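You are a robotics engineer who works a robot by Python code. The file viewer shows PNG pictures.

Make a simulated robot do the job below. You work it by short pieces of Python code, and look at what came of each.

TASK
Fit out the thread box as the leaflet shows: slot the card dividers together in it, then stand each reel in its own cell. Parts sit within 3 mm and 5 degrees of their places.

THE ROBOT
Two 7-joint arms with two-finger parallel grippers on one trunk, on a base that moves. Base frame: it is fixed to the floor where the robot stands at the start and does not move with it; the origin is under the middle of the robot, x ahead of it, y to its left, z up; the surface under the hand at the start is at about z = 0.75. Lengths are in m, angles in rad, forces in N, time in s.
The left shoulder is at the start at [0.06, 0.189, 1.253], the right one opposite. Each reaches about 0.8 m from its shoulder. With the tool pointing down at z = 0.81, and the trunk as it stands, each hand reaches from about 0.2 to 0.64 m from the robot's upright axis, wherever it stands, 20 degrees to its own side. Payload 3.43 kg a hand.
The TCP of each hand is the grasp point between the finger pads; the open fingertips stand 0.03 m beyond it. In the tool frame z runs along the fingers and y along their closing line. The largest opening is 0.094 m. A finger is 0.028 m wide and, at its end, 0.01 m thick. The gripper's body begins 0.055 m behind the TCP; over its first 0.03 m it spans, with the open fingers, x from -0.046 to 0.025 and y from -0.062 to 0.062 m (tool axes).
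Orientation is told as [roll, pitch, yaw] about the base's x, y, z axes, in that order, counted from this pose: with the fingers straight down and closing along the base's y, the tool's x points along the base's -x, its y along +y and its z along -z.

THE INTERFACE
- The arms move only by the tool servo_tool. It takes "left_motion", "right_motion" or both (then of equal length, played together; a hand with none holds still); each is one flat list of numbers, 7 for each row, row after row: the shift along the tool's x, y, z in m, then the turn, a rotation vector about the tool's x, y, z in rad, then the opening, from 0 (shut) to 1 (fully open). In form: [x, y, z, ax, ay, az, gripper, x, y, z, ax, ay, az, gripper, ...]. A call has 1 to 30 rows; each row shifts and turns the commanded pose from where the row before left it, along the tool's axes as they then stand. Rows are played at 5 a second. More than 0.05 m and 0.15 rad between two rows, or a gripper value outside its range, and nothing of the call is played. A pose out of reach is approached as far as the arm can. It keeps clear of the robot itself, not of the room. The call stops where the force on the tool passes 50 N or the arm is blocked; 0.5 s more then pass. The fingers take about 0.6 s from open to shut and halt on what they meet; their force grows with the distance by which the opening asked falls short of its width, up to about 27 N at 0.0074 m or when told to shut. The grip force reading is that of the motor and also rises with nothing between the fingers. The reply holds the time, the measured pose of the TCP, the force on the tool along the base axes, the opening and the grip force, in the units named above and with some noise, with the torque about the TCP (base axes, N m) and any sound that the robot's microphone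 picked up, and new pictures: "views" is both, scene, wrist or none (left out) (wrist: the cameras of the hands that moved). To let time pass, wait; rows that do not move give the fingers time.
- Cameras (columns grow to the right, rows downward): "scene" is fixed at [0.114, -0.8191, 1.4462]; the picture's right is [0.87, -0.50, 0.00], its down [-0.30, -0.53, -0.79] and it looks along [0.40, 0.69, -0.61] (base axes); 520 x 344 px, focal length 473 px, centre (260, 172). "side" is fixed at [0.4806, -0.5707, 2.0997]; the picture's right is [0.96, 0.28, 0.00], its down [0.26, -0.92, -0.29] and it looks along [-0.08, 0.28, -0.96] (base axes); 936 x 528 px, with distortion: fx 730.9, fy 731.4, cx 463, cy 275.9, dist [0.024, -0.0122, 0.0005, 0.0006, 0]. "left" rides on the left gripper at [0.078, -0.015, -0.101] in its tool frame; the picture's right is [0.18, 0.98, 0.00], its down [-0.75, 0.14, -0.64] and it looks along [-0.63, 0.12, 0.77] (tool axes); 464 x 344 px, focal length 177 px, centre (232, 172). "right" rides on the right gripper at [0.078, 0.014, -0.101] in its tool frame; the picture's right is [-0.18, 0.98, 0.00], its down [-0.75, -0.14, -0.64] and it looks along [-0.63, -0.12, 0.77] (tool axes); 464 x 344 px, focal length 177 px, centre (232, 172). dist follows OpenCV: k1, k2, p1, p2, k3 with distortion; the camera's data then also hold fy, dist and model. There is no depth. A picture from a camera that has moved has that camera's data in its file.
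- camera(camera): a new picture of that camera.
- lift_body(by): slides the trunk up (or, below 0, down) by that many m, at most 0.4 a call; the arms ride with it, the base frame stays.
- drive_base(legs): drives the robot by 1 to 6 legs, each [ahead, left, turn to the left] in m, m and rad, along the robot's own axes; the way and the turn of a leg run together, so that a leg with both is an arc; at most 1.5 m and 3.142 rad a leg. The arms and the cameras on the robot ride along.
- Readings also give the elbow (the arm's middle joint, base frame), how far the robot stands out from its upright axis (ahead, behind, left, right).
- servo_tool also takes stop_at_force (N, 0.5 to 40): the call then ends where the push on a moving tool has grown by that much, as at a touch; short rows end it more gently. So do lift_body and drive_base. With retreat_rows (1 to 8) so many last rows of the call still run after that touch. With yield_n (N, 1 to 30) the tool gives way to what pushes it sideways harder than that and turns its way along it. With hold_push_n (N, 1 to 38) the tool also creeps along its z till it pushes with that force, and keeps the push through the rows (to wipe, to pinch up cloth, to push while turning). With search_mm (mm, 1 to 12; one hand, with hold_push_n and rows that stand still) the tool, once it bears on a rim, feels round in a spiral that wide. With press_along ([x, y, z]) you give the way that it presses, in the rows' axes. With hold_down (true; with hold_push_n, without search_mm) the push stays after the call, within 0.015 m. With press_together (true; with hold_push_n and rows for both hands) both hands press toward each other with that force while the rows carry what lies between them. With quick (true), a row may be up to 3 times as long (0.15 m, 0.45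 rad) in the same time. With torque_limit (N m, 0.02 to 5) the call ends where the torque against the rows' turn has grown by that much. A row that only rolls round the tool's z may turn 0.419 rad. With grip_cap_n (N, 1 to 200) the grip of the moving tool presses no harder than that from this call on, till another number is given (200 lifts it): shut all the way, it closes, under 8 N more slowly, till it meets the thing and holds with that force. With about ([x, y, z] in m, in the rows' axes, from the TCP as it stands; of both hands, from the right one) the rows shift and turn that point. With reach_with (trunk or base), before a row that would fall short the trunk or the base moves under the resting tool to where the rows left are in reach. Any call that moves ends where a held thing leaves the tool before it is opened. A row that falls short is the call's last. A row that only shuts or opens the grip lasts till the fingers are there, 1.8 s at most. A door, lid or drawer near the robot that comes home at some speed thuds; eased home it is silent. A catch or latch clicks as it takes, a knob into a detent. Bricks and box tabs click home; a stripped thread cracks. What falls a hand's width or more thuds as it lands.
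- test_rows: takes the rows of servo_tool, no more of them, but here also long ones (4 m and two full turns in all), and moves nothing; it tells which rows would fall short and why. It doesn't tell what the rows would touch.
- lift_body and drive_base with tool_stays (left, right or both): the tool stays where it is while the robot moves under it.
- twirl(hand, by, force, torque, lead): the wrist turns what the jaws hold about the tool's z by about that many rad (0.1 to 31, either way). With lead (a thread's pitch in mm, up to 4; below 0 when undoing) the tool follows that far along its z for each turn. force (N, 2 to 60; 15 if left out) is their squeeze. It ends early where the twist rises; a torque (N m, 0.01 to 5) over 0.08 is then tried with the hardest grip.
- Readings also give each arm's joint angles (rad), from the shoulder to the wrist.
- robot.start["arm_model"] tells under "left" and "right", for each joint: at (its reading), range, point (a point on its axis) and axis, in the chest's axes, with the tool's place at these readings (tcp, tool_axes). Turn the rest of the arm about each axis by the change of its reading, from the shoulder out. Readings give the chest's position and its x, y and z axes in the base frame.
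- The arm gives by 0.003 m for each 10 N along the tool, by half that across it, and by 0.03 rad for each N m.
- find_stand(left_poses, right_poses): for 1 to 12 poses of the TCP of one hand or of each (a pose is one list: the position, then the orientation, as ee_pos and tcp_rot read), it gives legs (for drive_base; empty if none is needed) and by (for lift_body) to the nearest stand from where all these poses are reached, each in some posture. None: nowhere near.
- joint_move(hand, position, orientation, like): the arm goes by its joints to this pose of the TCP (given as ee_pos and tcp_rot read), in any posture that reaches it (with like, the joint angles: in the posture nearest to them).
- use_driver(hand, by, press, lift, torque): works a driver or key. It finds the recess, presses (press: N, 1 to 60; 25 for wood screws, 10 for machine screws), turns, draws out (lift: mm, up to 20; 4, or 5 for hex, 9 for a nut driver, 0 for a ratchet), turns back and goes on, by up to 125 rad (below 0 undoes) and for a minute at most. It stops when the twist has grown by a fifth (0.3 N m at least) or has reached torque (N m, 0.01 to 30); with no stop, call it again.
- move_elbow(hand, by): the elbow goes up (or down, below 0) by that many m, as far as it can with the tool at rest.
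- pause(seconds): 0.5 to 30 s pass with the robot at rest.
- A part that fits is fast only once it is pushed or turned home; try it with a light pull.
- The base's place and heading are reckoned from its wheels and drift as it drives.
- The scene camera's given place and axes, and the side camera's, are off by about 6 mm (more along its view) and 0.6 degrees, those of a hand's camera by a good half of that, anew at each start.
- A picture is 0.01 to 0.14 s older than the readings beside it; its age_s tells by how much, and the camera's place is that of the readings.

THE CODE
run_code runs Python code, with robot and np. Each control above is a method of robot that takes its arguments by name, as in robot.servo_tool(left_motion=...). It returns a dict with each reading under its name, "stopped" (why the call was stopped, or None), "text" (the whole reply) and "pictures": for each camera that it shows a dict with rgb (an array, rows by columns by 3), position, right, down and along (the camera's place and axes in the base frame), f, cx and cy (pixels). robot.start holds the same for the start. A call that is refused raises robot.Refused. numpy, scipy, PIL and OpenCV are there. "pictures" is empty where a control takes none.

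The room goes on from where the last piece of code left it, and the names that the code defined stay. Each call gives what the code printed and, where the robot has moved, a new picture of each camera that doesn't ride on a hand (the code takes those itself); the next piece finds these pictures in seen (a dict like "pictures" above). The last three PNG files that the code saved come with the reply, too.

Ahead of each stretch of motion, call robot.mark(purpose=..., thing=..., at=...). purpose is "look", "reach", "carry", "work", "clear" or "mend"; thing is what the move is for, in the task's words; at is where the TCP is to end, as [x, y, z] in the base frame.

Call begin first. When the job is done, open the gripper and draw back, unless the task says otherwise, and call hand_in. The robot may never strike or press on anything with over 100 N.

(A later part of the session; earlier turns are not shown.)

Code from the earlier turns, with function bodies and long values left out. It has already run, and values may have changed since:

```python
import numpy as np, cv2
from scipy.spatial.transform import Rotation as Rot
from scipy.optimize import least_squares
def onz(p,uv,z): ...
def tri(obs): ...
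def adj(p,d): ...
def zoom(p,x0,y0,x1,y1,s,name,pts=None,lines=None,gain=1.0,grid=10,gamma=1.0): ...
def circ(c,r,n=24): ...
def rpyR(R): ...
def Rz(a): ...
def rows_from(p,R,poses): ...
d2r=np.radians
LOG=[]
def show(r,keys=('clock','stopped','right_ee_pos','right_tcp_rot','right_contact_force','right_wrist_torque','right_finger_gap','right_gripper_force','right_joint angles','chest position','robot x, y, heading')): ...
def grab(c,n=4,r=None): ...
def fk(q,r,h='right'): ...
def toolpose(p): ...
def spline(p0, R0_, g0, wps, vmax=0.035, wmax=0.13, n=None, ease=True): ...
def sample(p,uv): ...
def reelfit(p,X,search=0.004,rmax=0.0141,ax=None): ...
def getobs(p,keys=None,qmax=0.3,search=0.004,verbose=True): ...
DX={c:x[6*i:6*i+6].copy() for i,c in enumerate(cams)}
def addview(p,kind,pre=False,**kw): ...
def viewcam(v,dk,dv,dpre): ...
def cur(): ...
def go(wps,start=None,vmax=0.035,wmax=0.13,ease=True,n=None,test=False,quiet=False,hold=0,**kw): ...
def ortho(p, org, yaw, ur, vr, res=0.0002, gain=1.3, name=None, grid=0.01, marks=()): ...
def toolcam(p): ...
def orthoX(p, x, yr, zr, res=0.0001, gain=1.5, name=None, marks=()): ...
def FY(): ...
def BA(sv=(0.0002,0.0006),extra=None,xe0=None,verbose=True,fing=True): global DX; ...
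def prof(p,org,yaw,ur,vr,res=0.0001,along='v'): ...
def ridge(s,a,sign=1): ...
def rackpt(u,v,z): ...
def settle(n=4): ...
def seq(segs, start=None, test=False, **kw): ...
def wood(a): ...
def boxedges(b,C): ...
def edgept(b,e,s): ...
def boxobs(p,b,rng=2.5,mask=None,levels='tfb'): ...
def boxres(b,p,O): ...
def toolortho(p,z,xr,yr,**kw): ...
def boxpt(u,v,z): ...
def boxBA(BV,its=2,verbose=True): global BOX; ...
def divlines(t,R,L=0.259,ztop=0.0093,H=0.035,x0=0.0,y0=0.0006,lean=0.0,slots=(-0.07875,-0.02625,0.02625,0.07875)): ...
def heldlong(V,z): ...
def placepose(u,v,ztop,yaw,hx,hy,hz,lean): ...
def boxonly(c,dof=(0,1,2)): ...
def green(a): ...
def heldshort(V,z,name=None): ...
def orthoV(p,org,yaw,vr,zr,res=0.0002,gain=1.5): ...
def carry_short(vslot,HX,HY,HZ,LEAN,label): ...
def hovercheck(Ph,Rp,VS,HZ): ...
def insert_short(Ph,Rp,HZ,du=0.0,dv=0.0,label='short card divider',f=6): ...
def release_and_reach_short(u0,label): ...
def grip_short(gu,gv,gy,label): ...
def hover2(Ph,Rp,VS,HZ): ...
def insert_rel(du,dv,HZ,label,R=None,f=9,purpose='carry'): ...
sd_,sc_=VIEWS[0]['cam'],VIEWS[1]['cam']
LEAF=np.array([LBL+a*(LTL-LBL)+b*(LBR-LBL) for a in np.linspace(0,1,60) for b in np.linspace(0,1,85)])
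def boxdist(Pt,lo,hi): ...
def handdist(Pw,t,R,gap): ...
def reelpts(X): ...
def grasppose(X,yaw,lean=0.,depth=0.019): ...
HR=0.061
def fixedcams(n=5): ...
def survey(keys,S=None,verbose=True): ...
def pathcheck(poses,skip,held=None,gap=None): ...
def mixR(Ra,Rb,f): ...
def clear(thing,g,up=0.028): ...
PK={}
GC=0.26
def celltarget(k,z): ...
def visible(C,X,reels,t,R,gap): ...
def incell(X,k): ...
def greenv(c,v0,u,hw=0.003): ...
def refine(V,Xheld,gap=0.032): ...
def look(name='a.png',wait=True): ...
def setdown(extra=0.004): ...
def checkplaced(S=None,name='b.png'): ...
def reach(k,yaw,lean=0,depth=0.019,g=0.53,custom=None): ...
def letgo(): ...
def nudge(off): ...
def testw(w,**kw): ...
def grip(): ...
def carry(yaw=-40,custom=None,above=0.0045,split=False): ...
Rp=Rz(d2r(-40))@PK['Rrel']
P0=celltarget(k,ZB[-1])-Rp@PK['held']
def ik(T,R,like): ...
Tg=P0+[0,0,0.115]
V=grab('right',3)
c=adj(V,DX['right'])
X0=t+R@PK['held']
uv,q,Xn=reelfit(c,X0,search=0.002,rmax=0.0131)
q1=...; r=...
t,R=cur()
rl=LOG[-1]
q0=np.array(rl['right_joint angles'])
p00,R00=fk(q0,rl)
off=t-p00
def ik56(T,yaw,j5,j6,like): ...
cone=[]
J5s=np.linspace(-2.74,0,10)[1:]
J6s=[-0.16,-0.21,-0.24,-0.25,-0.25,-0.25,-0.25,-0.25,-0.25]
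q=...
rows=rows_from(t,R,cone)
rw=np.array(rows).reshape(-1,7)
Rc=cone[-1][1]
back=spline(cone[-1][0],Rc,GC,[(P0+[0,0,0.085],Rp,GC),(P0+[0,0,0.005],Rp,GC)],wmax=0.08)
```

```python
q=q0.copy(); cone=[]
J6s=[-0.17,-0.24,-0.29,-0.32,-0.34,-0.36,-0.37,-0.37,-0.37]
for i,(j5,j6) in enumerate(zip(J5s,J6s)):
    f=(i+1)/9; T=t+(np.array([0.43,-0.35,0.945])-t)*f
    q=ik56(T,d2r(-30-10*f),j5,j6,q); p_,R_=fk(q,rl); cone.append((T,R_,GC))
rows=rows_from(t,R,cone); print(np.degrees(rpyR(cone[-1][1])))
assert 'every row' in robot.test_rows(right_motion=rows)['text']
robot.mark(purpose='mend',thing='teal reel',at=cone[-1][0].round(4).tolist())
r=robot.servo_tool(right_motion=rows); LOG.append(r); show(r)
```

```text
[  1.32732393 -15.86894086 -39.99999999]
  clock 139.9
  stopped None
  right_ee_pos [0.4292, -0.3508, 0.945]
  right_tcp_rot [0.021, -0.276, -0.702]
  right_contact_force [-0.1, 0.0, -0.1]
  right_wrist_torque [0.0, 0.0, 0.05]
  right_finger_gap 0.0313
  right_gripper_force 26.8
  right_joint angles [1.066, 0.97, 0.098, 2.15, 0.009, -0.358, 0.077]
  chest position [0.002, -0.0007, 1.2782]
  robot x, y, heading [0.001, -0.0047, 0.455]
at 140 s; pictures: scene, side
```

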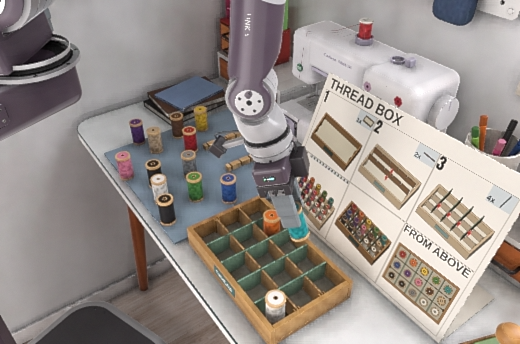

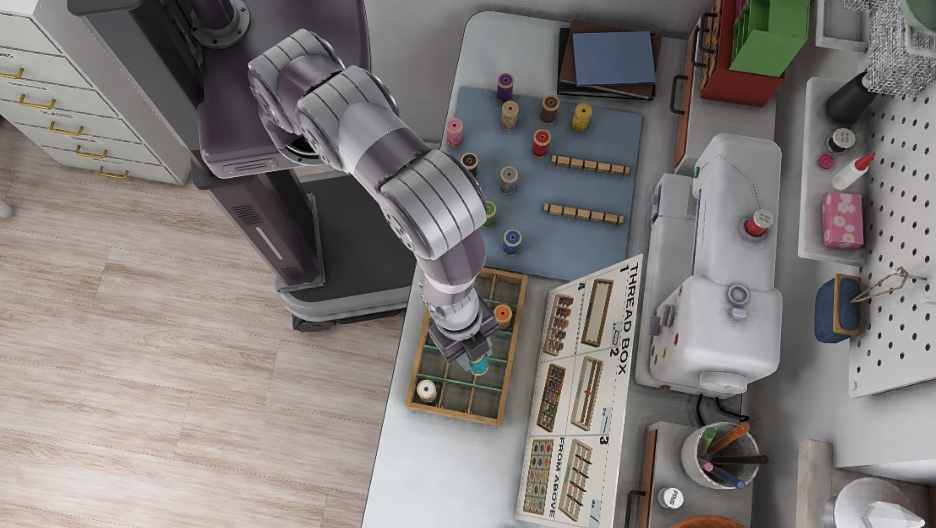

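```python
robot.mark(purpose='carry',thing='teal reel',at=P0.round(4).tolist())
r=seq([('m',[(P0+[-0.008,0.01,0.092],mixR(cone[-1][1],Rp,0.85),GC),(P0+[0,0,0.062],Rp,GC)],dict(vmax=0.03,wmax=0.09))],test=True); print(r['right_joint angles'])
t,R=cur(); assert np.linalg.norm(t-P0-[0,0,0.062])<0.006 and Rot.from_matrix(R@Rp.T).magnitude()<0.03 and abs(r['right_joint angles'][4])<0.5
r=seq([('m',[(P0+[0,0,0.045],Rp,GC),(P0+[0,0,0.0045],Rp,GC)],dict(vmax=0.026))],test=True); print(r['right_joint angles'])
assert look()
print(setdown())
```

```text
n=5 t=141.4 at [ 0.4737 -0.4057  0.895 ] err [1.  0.5 0.5] rot err [ 7.8  1.2 -0.2] F [0.3, 0.4, -0.4] T [0.0, -0.01, -0.02] gap 0.0313 grip 26.5 stop None []
[1.115, 1.253, -0.063, 1.642, 0.002, 0.314, 0.033]
n=4 t=142.6 at [ 0.4718 -0.4049  0.8373] err [-0.9  1.2  0.3] rot err [-1.1  1.6 -1. ] F [-0.8, -0.6, -0.7] T [0.01, -0.03, 0.0] gap 0.0313 grip 26.7 stop None []
[1.114, 1.389, -0.04, 1.524, -0.026, 0.267, 0.063]
refine [ 0.3 -0.3  0.  -0.   0.3 -0.4] wall pts 43 green 12 0.11 reels ['white2']
teal off cell [-0.3  1. ] slip [-0.1  0.1  0. ] q 0.06 z top 0.8263 gap 0.0313
n=5 t=144.6 at [ 0.4726 -0.406   0.8318] err [ 0.1 -0.   3.3] rot err [-1.7  0.3  0.6] F [-0.4, 0.8, 0.7] T [-0.01, 0.01, 0.0] gap 0.0313 grip 26.6 stop stopped in row 5 (right hand): the force on the tool changed by as much as was asked; the commanded pose now lies on the row's line, as far along as the tool got []
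refine [ 0.1 -0.4  1.   0.8  0.7 -1.3] wall pts 42 green 11 0.09 reels ['white2']
teal off cell [-0.1 -0.2] slip [-0.1  0.1  0. ] q 0.06 z top 0.8223 gap 0.0313
True
at 145 s; pictures: scene, side, a.png, b.png
```

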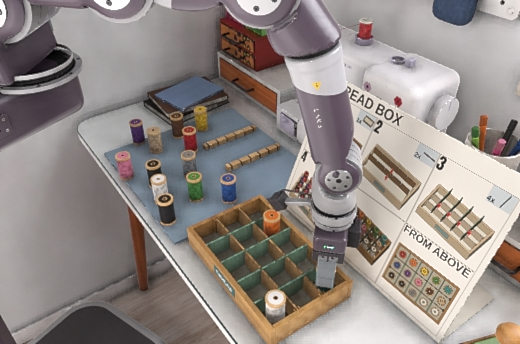

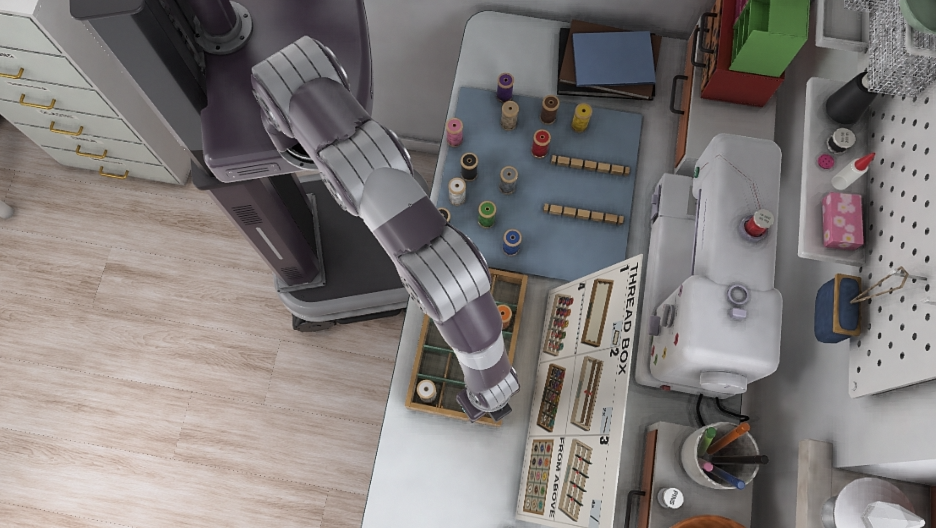

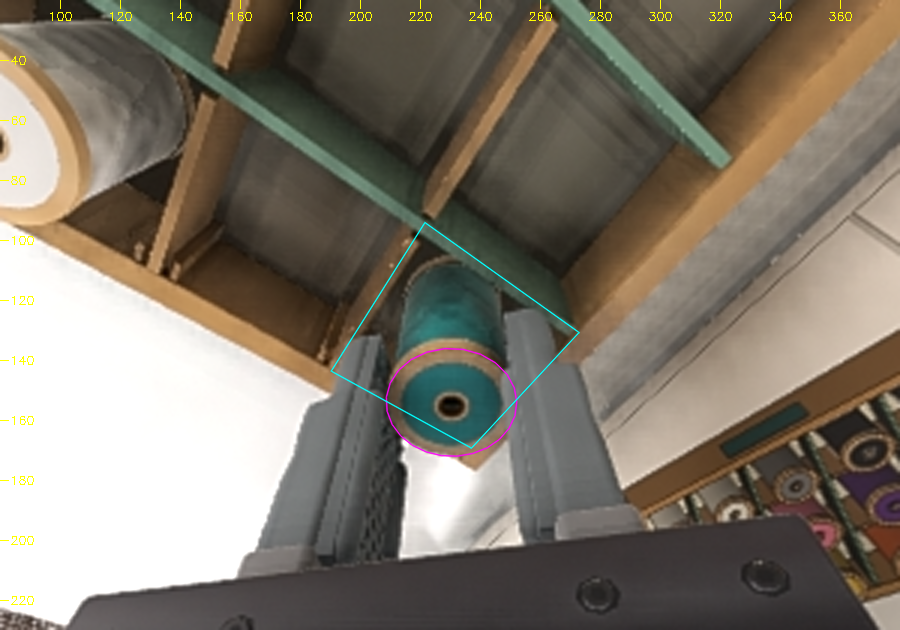

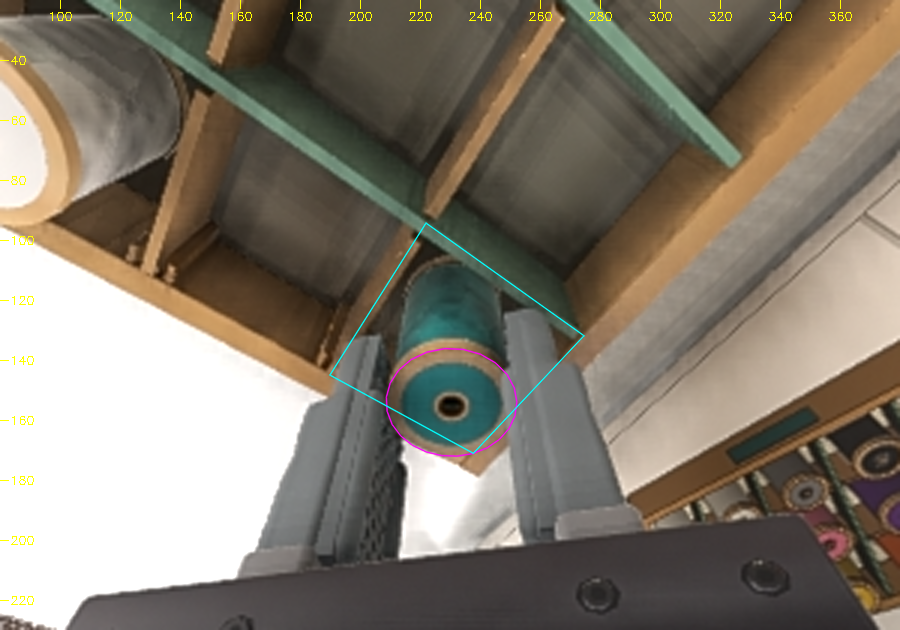

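```python
def wristok():
    j=LOG[-1]['right_joint angles']; assert abs(j[4])<1.0,('wrist',j)
def cycle(k,yaw=-40,g=0.53,pyaw=-40):
    assert np.linalg.norm(PK['off'])<0.0019,PK['off']
    letgo()
    assert reach(k,yaw,g=g); wristok()
    checkplaced(name='c.png')
    assert grip(); wristok()
    assert carry(yaw=pyaw); wristok()
    assert setdown()
    print('DONE',k,(PK['off']*1e3).round(1))
cycle('green')
```

```text
n=3 t=145.8 at [ 0.472  -0.4064  0.8573] err [-0.6 -0.4 -0.5] rot err [1.  0.6 1.9] F [0.9, -0.3, 0.7] T [-0.04, 0.01, -0.01] gap 0.0413 grip 0.0 stop None []
clearance mm: hand-reels 11 hand-leaflet 80 held-reels 999
n=10 t=148.9 at [ 0.3782 -0.061   0.8631] err [ 0.5 -1.   1.6] rot err [ 0.8  2.5 -0.5] F [0.2, -0.2, 0.8] T [0.02, 0.01, -0.01] gap 0.0495 grip 0.1 stop None []
green seen at [ 1.4 -0.3  0. ] q 0.04 joints [0.12, 1.023, 0.361, 2.049, -0.002, -0.29, 1.031]
placed: white2 [-0.6 -1.4]; orange [0.2 0.2]; teal [-0.3 -0.7]
n=5 t=151.1 at [ 0.3786 -0.0595  0.8288] err [-0.6  0.9 -1.7] rot err [-3.  -2.7 -0.4] F [-0.3, -0.8, 0.6] T [0.01, 0.02, -0.01] gap 0.0314 grip 26.8 stop None []
refine [ 0.  -0.3  0.4  0.7  0.2 -1.9] wall pts 13 green 0  reels ['grey', 'white1', 'black2']
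held [1.2 0.1 9.8] q 0.11 moved [-0.1  0.9  0. ] tilt [-0.2 -3.4]
clearance mm: hand-reels 8 hand-leaflet 70 held-reels 21
n=13 t=154.1 at [ 0.4692 -0.3555  0.8382] err [ 0.2 -1.3  1.9] rot err [-0.1 -2.2  0.2] F [-0.8, -0.2, -0.8] T [-0.02, 0.01, -0.02] gap 0.0314 grip 26.7 stop None []
joints [1.018, 1.168, 0.239, 1.548, -0.002, 0.18, 0.136]
refine [ 1.6  1.  -0.4  0.4 -0.2 -2.2] wall pts 54 green 19 0.19 reels ['white2']
green off cell [ 1.7 -0.2] slip [ 0.1 -0.   0. ] q 0.09 z top 0.828 gap 0.0314
n=5 t=156.1 at [ 0.4687 -0.3542  0.8313] err [1.3 0.9 3.1] rot err [-0.6  1.8 -1.9] F [0.0, 0.2, 1.2] T [0.03, 0.07, -0.01] gap 0.0314 grip 27.1 stop stopped in row 5 (right hand): the force on the tool changed by as much as was asked; the commanded pose now lies on the row's line, as far along as the tool got []
refine [ 0.1  0.2  0.4  0.3  0.8 -1.9] wall pts 52 green 19 0.13 reels ['white2']
green off cell [-0.1  0.2] slip [ 0.1 -0.   0. ] q 0.1 z top 0.8219 gap 0.0314
DONE green [-0.1  0.2]
at 156 s; pictures: scene, side, c.png, a.png, b.png
```

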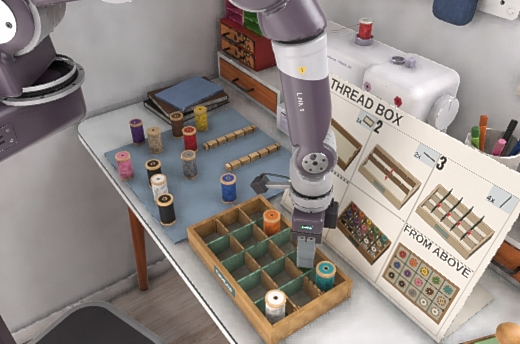

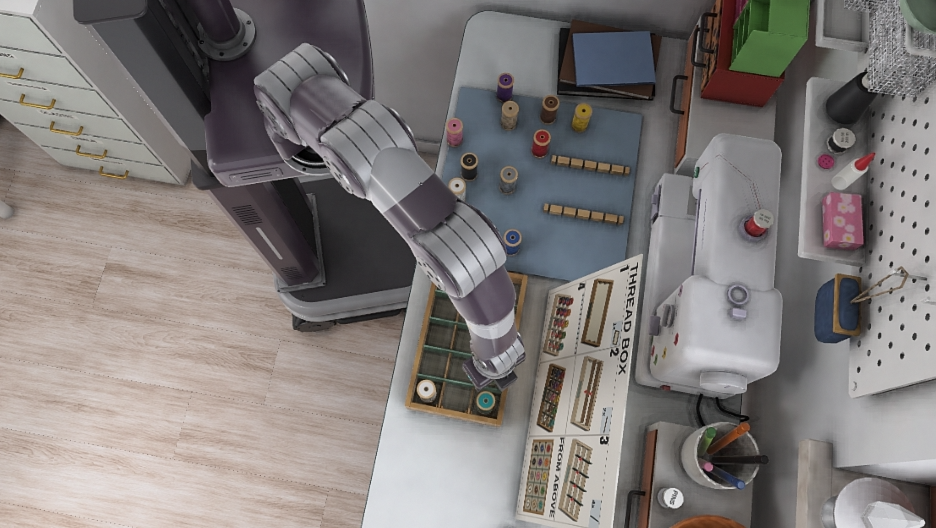

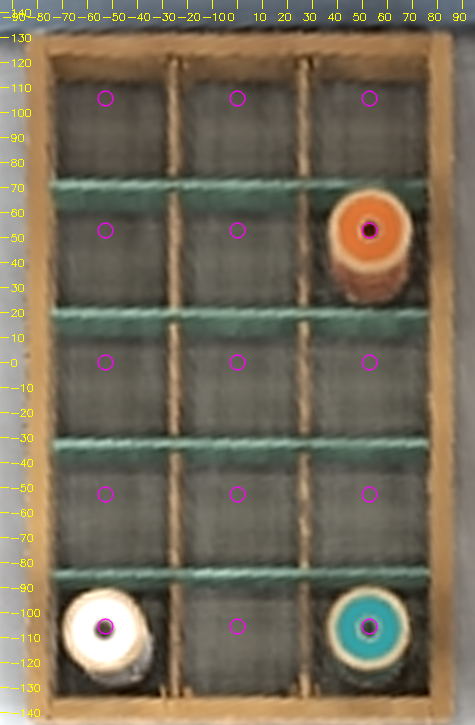

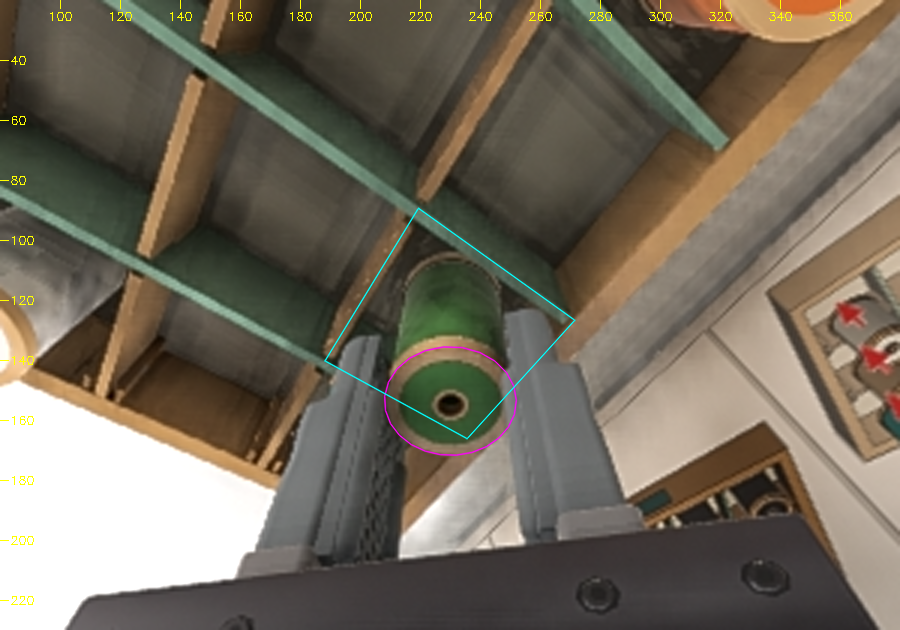

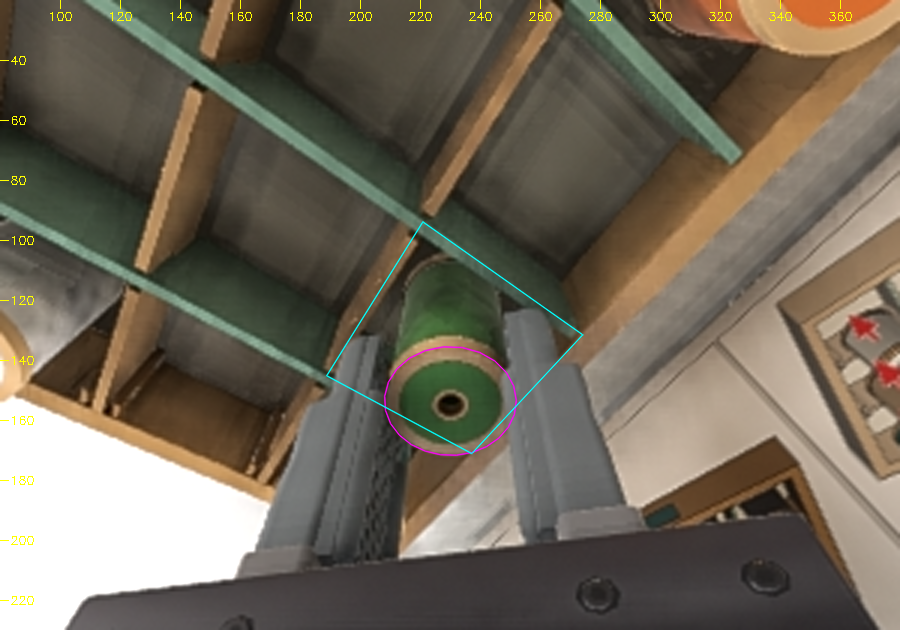

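```python
cycle('beige',yaw=-45)
```

```text
n=3 t=157.4 at [ 0.4684 -0.3551  0.8571] err [-0.3 -0.9 -0.3] rot err [1.4 1.3 1.7] F [0.2, -0.1, -0.2] T [-0.01, 0.0, 0.02] gap 0.0419 grip 0.0 stop None []
clearance mm: hand-reels 11 hand-leaflet 78 held-reels 999
n=14 t=161.5 at [0.3649 0.1586 0.8606] err [ 1.3  1.2 -0.9] rot err [-1.8 -6.   0.5] F [0.6, -0.8, 0.1] T [0.0, 0.02, -0.01] gap 0.0495 grip 0.1 stop None []
beige seen at [0.5 0.1 0. ] q 0.02 joints [-0.476, 1.155, 0.113, 1.742, -0.052, 0.127, 1.766]
placed: white2 [-0.6 -1.4]; orange [0.2 0.2]; teal [-0.3 -0.7]; green [-0.1  0.2]
n=5 t=163.3 at [0.3636 0.1567 0.83  ] err [-0.5 -0.9 -0.5] rot err [ 1.2 -0.9  0.9] F [-0.1, 0.5, 0.4] T [-0.04, 0.04, 0.03] gap 0.0314 grip 26.6 stop None []
refine [-1.2  0.6  0.9 -0.3  0.6 -1.3] wall pts 0 green 0  reels ['purple', 'pink']
held [-1.2 -0.  11.4] q 0.08 moved [-0.6 -1.2  0. ] tilt [0.9 0.4]
clearance mm: hand-reels 8 hand-leaflet 122 held-reels 20
n=20 t=168.3 at [ 0.4177 -0.4095  0.8393] err [-1.5  0.2  1.4] rot err [-2.1  5.5 -1.1] F [0.1, 0.0, -0.9] T [0.02, 0.01, 0.01] gap 0.0314 grip 26.3 stop None []
joints [1.208, 1.196, 0.18, 1.609, -0.031, 0.161, -0.024]
refine [ 0.4 -0.3  0.  -0.7  1.4 -0.9] wall pts 32 green 13 0.19 reels ['green', 'white2']
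beige off cell [-1.1 -0. ] slip [ 0.1 -0.   0. ] q 0.06 z top 0.828 gap 0.0314
n=5 t=170.4 at [ 0.4195 -0.4092  0.8322] err [0.6 0.2 2.8] rot err [1.8 2.  0. ] F [-0.1, -0.2, 0.2] T [-0.02, 0.01, -0.02] gap 0.0314 grip 26.5 stop stopped in row 5 (right hand): the force on the tool changed by as much as was asked; the commanded pose now lies on the row's line, as far along as the tool got []
refine [-0.5 -0.2  0.5 -0.8  1.7 -0.9] wall pts 33 green 15 0.2 reels ['green', 'white2']
beige off cell [-0.2  0.3] slip [0.1 0.  0. ] q 0.06 z top 0.8213 gap 0.0314
DONE beige [-0.2  0.3]
at 170 s; pictures: scene, side, c.png, a.png, b.png
```

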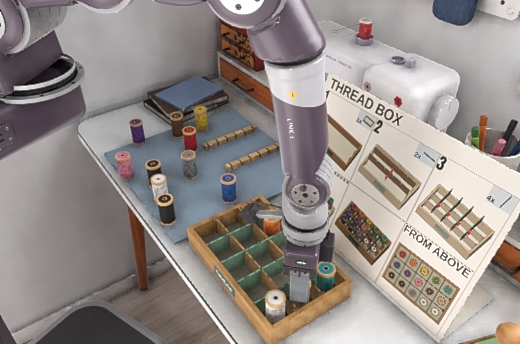

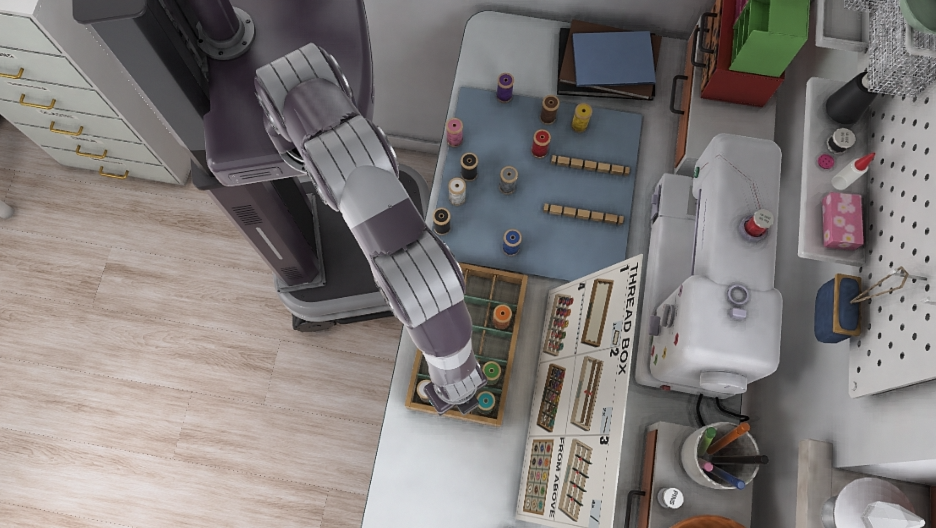

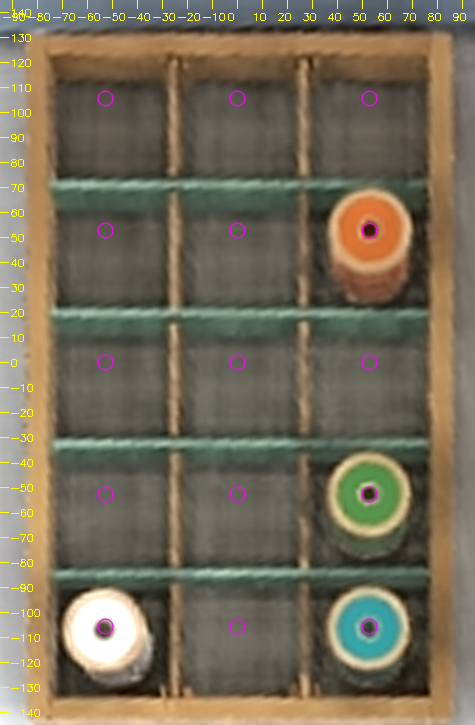

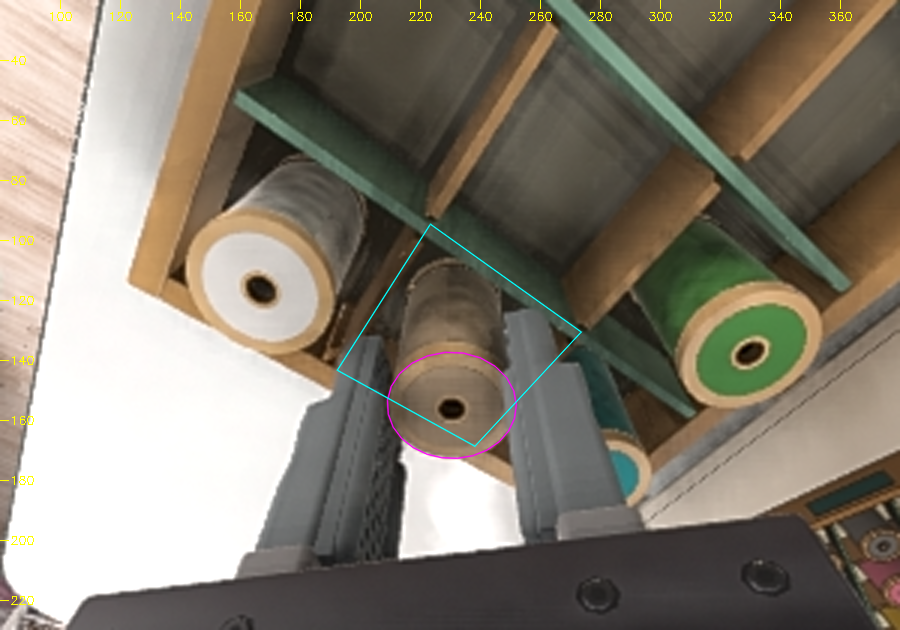

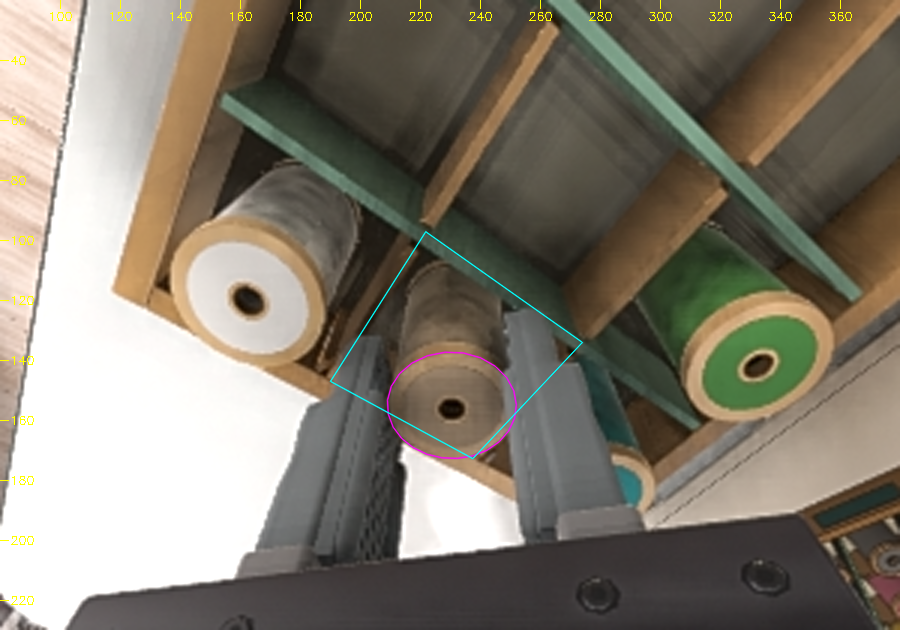

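```python
bk=tri([(sd_,np.array([574.5,85.5])),(sc_,np.array([183,111]))]); print('book corner',bk.round(3), onz(sd_,(557.5,93),0.77).round(3))
assert bk[2]<0.815 or bk[1]>0.25
cycle('brown',yaw=-40)
```

```text
book corner [0.476 0.259 0.789] [0.443 0.247 0.77 ]
n=3 t=171.7 at [ 0.4202 -0.4091  0.8577] err [ 0.7  0.2 -0.4] rot err [-1.1 -2.  -2.6] F [0.7, -0.6, -0.2] T [-0.03, -0.02, 0.0] gap 0.0418 grip 0.1 stop None []
clearance mm: hand-reels 11 hand-leaflet 108 held-reels 999
n=16 t=176.2 at [0.4363 0.1912 0.8624] err [-1.  -1.2  1. ] rot err [-3.5 -0.7  1.8] F [0.0, -1.0, -0.1] T [-0.02, -0.01, -0.01] gap 0.0501 grip 0.1 stop None []
brown seen at [ 2.3 -0.6  0. ] q 0.03 joints [-0.391, 1.23, 0.131, 1.388, -0.01, 0.393, 1.55]
placed: white2 [-0.6 -1.4]; orange [0.2 0.2]; teal [-0.3 -0.7]; green [-0.1  0.2]; beige [-0.5  0.9]
n=5 t=178.0 at [0.438  0.1927 0.8304] err [-1.5  1.  -0.1] rot err [ 0.4 -3.6  2.8] F [0.7, 0.3, -0.8] T [0.01, 0.02, 0.02] gap 0.0315 grip 27.0 stop None []
refine [-0.4  0.2 -0.3  0.9 -0.1 -2.3] wall pts 19 green 0  reels []
held [-0.9  0.1 10.6] q 0.1 moved [ 1.  -0.1  0. ] tilt [ 3.4 -2. ]
clearance mm: hand-reels 9 hand-leaflet 120 held-reels 19
n=20 t=182.5 at [ 0.4141 -0.3585  0.8352] err [-0.8 -1.1 -1.9] rot err [-1.4  3.7  4.4] F [0.3, -0.3, 0.2] T [0.0, 0.0, -0.04] gap 0.0315 grip 27.0 stop None []
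joints [1.115, 1.253, 0.026, 1.855, 0.059, 0.005, -0.024]
refine [-0.5 -0.5  0.2  0.5  1.2 -3.7] wall pts 34 green 19 0.16 reels ['white2', 'orange']
brown off cell [-1.5 -1.6] slip [ 0.1 -0.   0. ] q 0.07 z top 0.8247 gap 0.0315
n=5 t=184.5 at [ 0.4164 -0.3565  0.8314] err [1.1 0.4 3. ] rot err [ 0.3 -1.  -2.9] F [0.1, -0.7, 0.0] T [0.04, -0.02, -0.02] gap 0.0315 grip 26.6 stop stopped in row 5 (right hand): the force on the tool changed by as much as was asked; the commanded pose now lies on the row's line, as far along as the tool got []
refine [-1.  -0.8  0.2  0.2  1.6 -1. ] wall pts 36 green 18 0.15 reels ['white2', 'orange']
brown off cell [0.6 0. ] slip [ 0.1 -0.   0. ] q 0.07 z top 0.821 gap 0.0315
DONE brown [0.6 0. ]
at 184 s; pictures: scene, side, c.png, a.png, b.png
```

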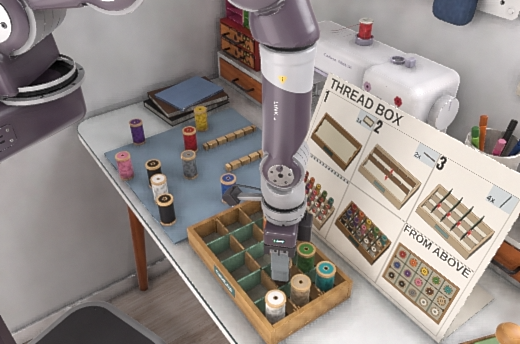

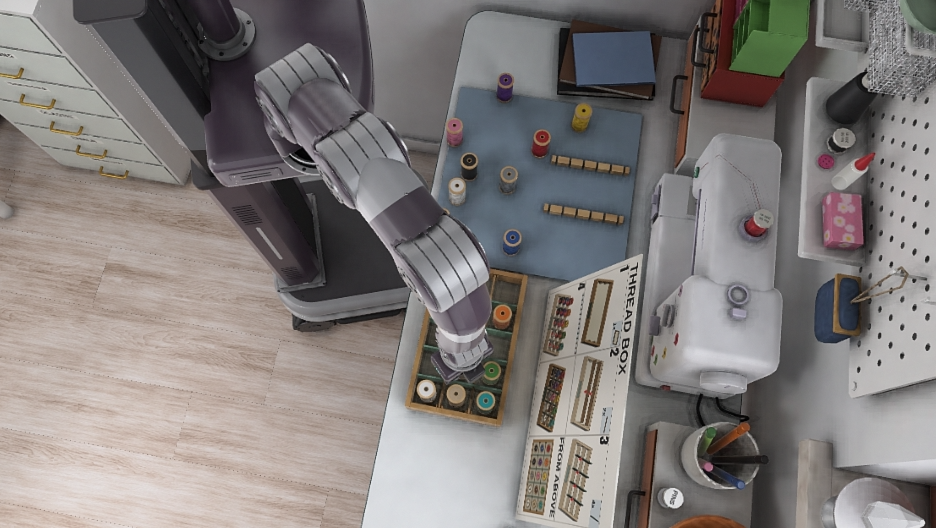

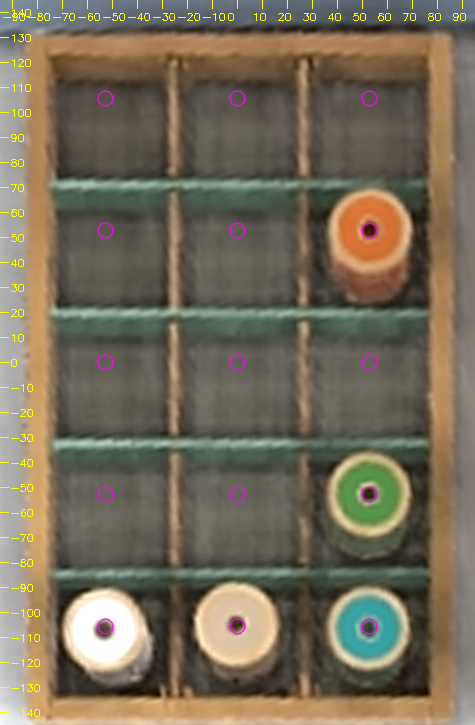

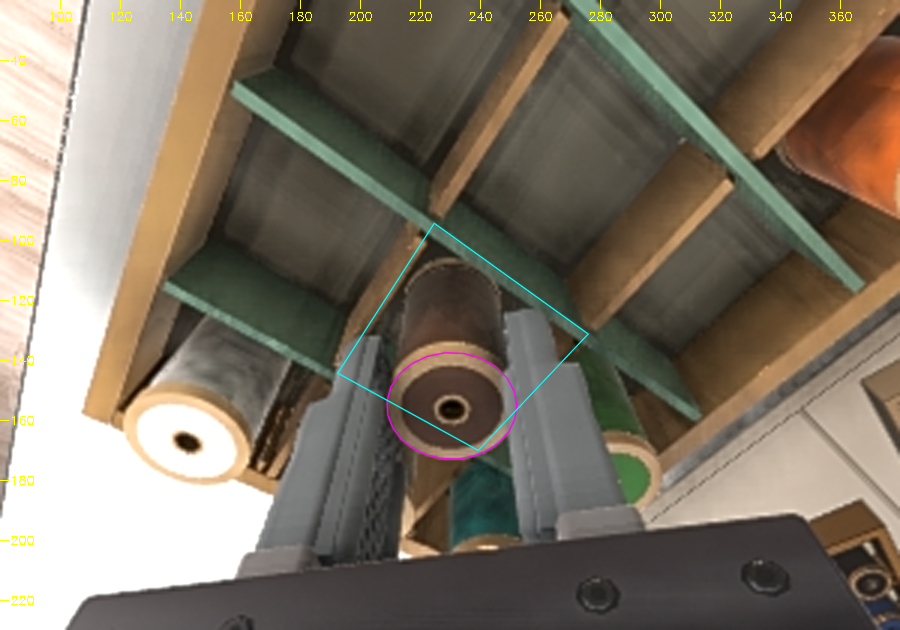

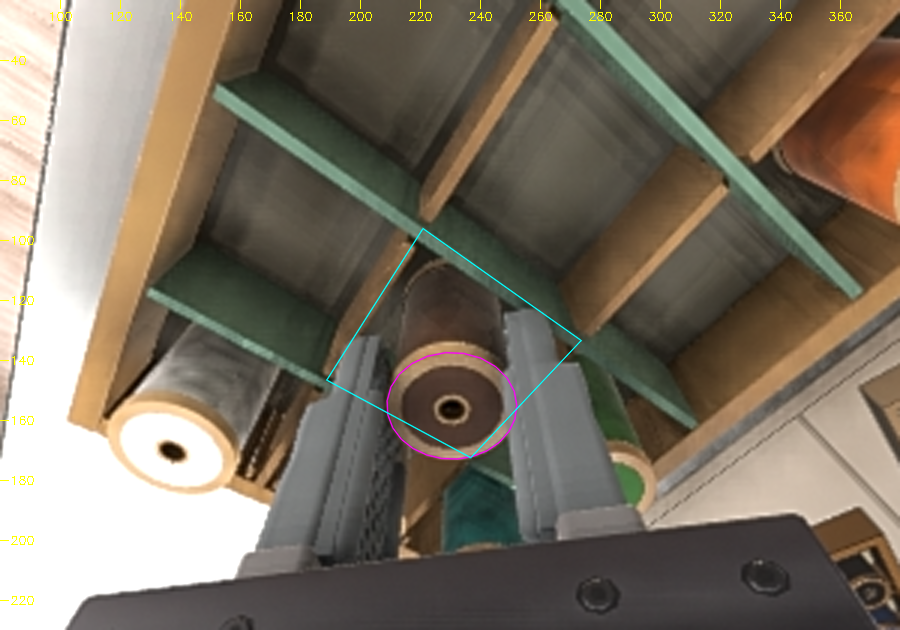

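```python
cycle('white1',yaw=-72)
```

```text
n=3 t=186.6 at [ 0.416  -0.3561  0.8576] err [-0.3  0.3  0.2] rot err [1.5 0.5 1.6] F [0.8, 0.8, 0.0] T [0.02, -0.02, 0.02] gap 0.0417 grip 0.0 stop None []
clearance mm: hand-reels 11 hand-leaflet 127 held-reels 999
n=10 t=189.2 at [ 0.3094 -0.0281  0.8633] err [0.1 1.9 1.8] rot err [-1.   0.7 -6.9] F [0.4, -0.2, 0.2] T [0.0, 0.0, -0.02] gap 0.0484 grip 0.0 stop None []
white1 seen at [ 1.  -0.4  0. ] q 0.02 joints [-0.14, 1.016, 0.387, 2.206, 0.002, -0.466, 1.855]
placed: white2 [-0.6 -1.4]; orange [0.2 0.2]; teal [-0.3 -0.7]; green [-0.1  0.2]; beige [-0.5  0.9]; brown [0.6 0.9]
n=5 t=191.0 at [ 0.309  -0.0298  0.8297] err [-1.4  0.6 -0.8] rot err [ 1.6  1.4 -1.7] F [0.6, -1.2, 2.6] T [-0.03, -0.08, 0.02] gap 0.0314 grip 27.2 stop None []
refine [ 0.8 -1.  -0.1 -0.1  0.  -2.6] wall pts 0 green 0  reels ['black1', 'grey']
held [ 0.6  0.1 10.1] q 0.14 moved [ 0.1 -0.2  0. ] tilt [-0.9  1.9]
clearance mm: hand-reels 9 hand-leaflet 169 held-reels 20
n=14 t=194.3 at [ 0.3654 -0.365   0.8358] err [ 2.  -2.1 -0.7] rot err [-1.6 -1.7 -0.5] F [0.2, 0.6, 0.0] T [0.0, -0.02, -0.02] gap 0.0314 grip 26.6 stop None []
joints [1.222, 1.101, 0.297, 1.827, 0.014, -0.087, -0.086]
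refine [-0.2  0.2  0.1  0.  -0.6  0.1] wall pts 31 green 20 0.12 reels []
white1 off cell [ 1.8 -2.1] slip [ 0.2 -0.   0. ] q 0.06 z top 0.8258 gap 0.0314
n=5 t=196.3 at [ 0.3639 -0.3633  0.8323] err [ 0.5 -0.2  4.3] rot err [-2.4 -1.4  2.9] F [-0.2, -1.1, -0.2] T [0.0, -0.01, 0.03] gap 0.0314 grip 26.6 stop stopped in row 5 (right hand): the force on the tool changed by as much as was asked; the commanded pose now lies on the row's line, as far along as the tool got []
refine [ 0.3  0.5 -0.6 -0.3  0.5 -1.6] wall pts 24 green 17 0.1 reels []
white1 off cell [ 1. -0.] slip [ 0.2 -0.   0. ] q 0.06 z top 0.8216 gap 0.0314
DONE white1 [ 1. -0.]
at 196 s; pictures: scene, side, c.png, a.png, b.png
```

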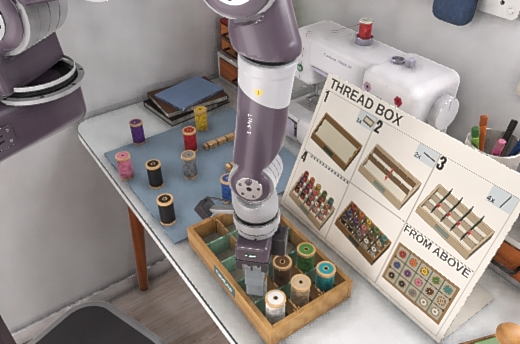

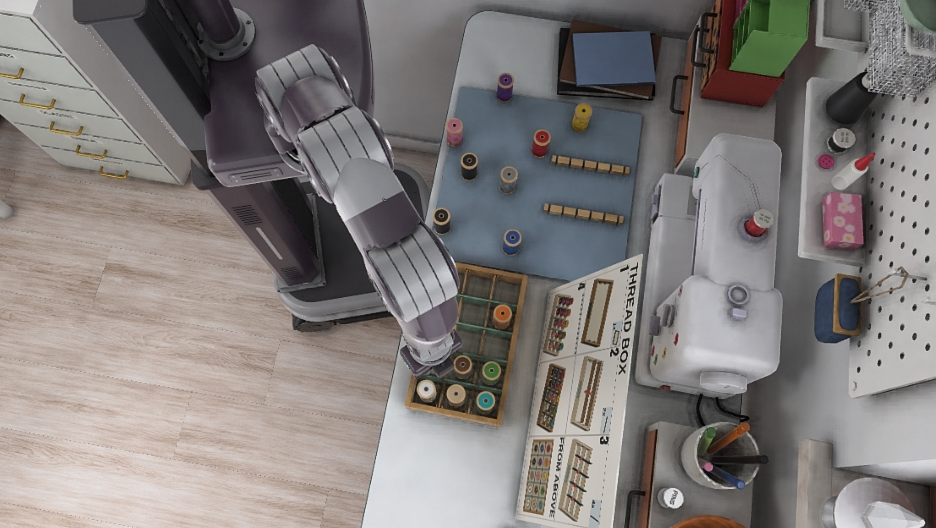

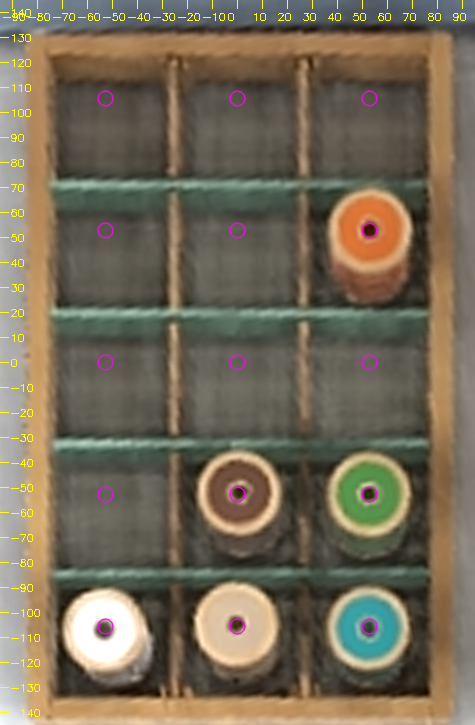

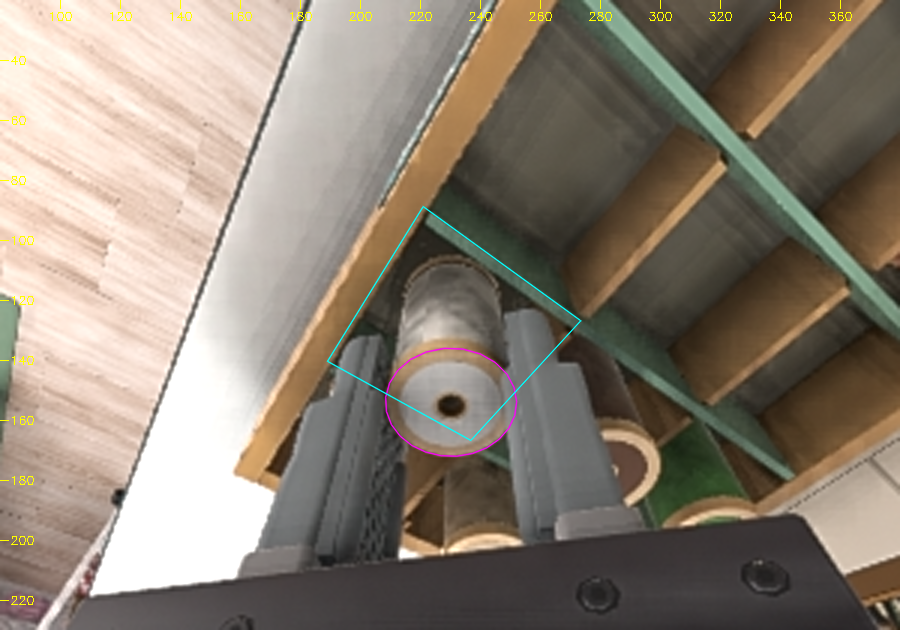

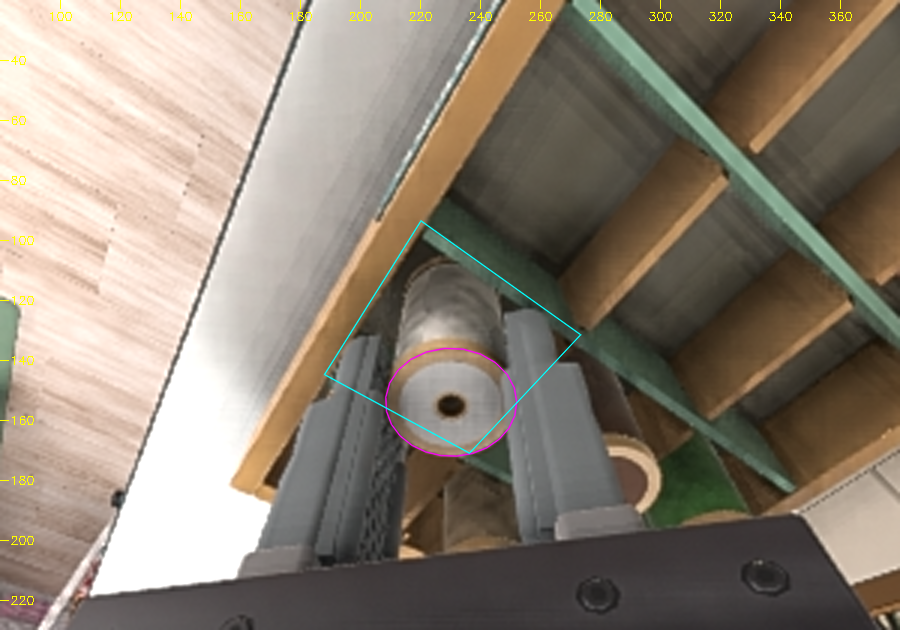

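```python
cycle('yellow',yaw=-40)
```

```text
n=3 t=197.5 at [ 0.3642 -0.3624  0.857 ] err [ 0.3  0.8 -1.3] rot err [-0.5  0.7 -2.1] F [0.6, 0.4, 0.0] T [-0.02, 0.02, 0.0] gap 0.0414 grip 0.1 stop None []
clearance mm: hand-reels 11 hand-leaflet 119 held-reels 999
n=16 t=202.2 at [0.5025 0.1942 0.8647] err [-0.9  1.9  3.2] rot err [ 8.9 -6.4  5.9] F [0.1, -1.2, 0.1] T [-0.02, 0.0, -0.01] gap 0.0491 grip 0.1 stop None []
yellow seen at [1.9 1.  0. ] q 0.03 joints [-0.293, 1.361, 0.009, 1.199, 0.003, 0.562, 1.435]
placed: white2 [-0.6 -1.4]; orange [0.2 0.2]; teal [-0.3 -0.7]; green [-0.1  0.2]; beige [-0.5  0.9]; brown [0.6 0.9]; white1 [ 1.1 -0.2]
n=5 t=203.7 at [0.5032 0.1914 0.8316] err [-2.  -1.8  1.1] rot err [-4.8  6.2 -0.7] F [0.1, 0.0, 1.3] T [-0.02, 0.01, -0.04] gap 0.0316 grip 19.3 stop None []
refine [-0.2  0.4 -0.3 -0.  -0.1 -0.4] wall pts 1 green 2 0.05 reels ['red']
held [ 0.1 -0.1 11.8] q 0.12 moved [-0.7 -0.7  0. ] tilt [-7.6  1.6]
clearance mm: hand-reels 9 hand-leaflet 70 held-reels 14
n=18 t=208.5 at [ 0.4636 -0.2996  0.8371] err [-0.3  1.1 -1.2] rot err [ 1.3 -1.8 -1.5] F [0.4, 0.4, 0.4] T [0.02, -0.01, -0.03] gap 0.0317 grip 27.0 stop None []
joints [0.895, 1.107, 0.314, 1.635, -0.082, 0.087, 0.339]
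refine [ 0.6  0.2  0.5  0.4  0.6 -1.3] wall pts 48 green 15 0.18 reels ['brown', 'white1', 'white2', 'orange']
yellow off cell [0.  0.3] slip [ 0. -0.  0.] q 0.07 z top 0.8256 gap 0.0317
n=5 t=210.5 at [ 0.4631 -0.3006  0.8321] err [-0.2  0.3  2.8] rot err [-0.8  3.   0.3] F [-0.6, 0.2, 0.5] T [-0.03, 0.02, -0.01] gap 0.0317 grip 26.1 stop stopped in row 5 (right hand): the force on the tool changed by as much as was asked; the commanded pose now lies on the row's line, as far along as the tool got []
refine [ 1.1  0.4  0.9  0.3 -0.3 -2.4] wall pts 45 green 15 0.13 reels ['brown', 'white1', 'white2', 'orange']
yellow off cell [0.4 0.3] slip [ 0.1 -0.1  0. ] q 0.09 z top 0.8212 gap 0.0317
DONE yellow [0.4 0.3]
at 210 s; pictures: scene, side, c.png, a.png, b.png
```

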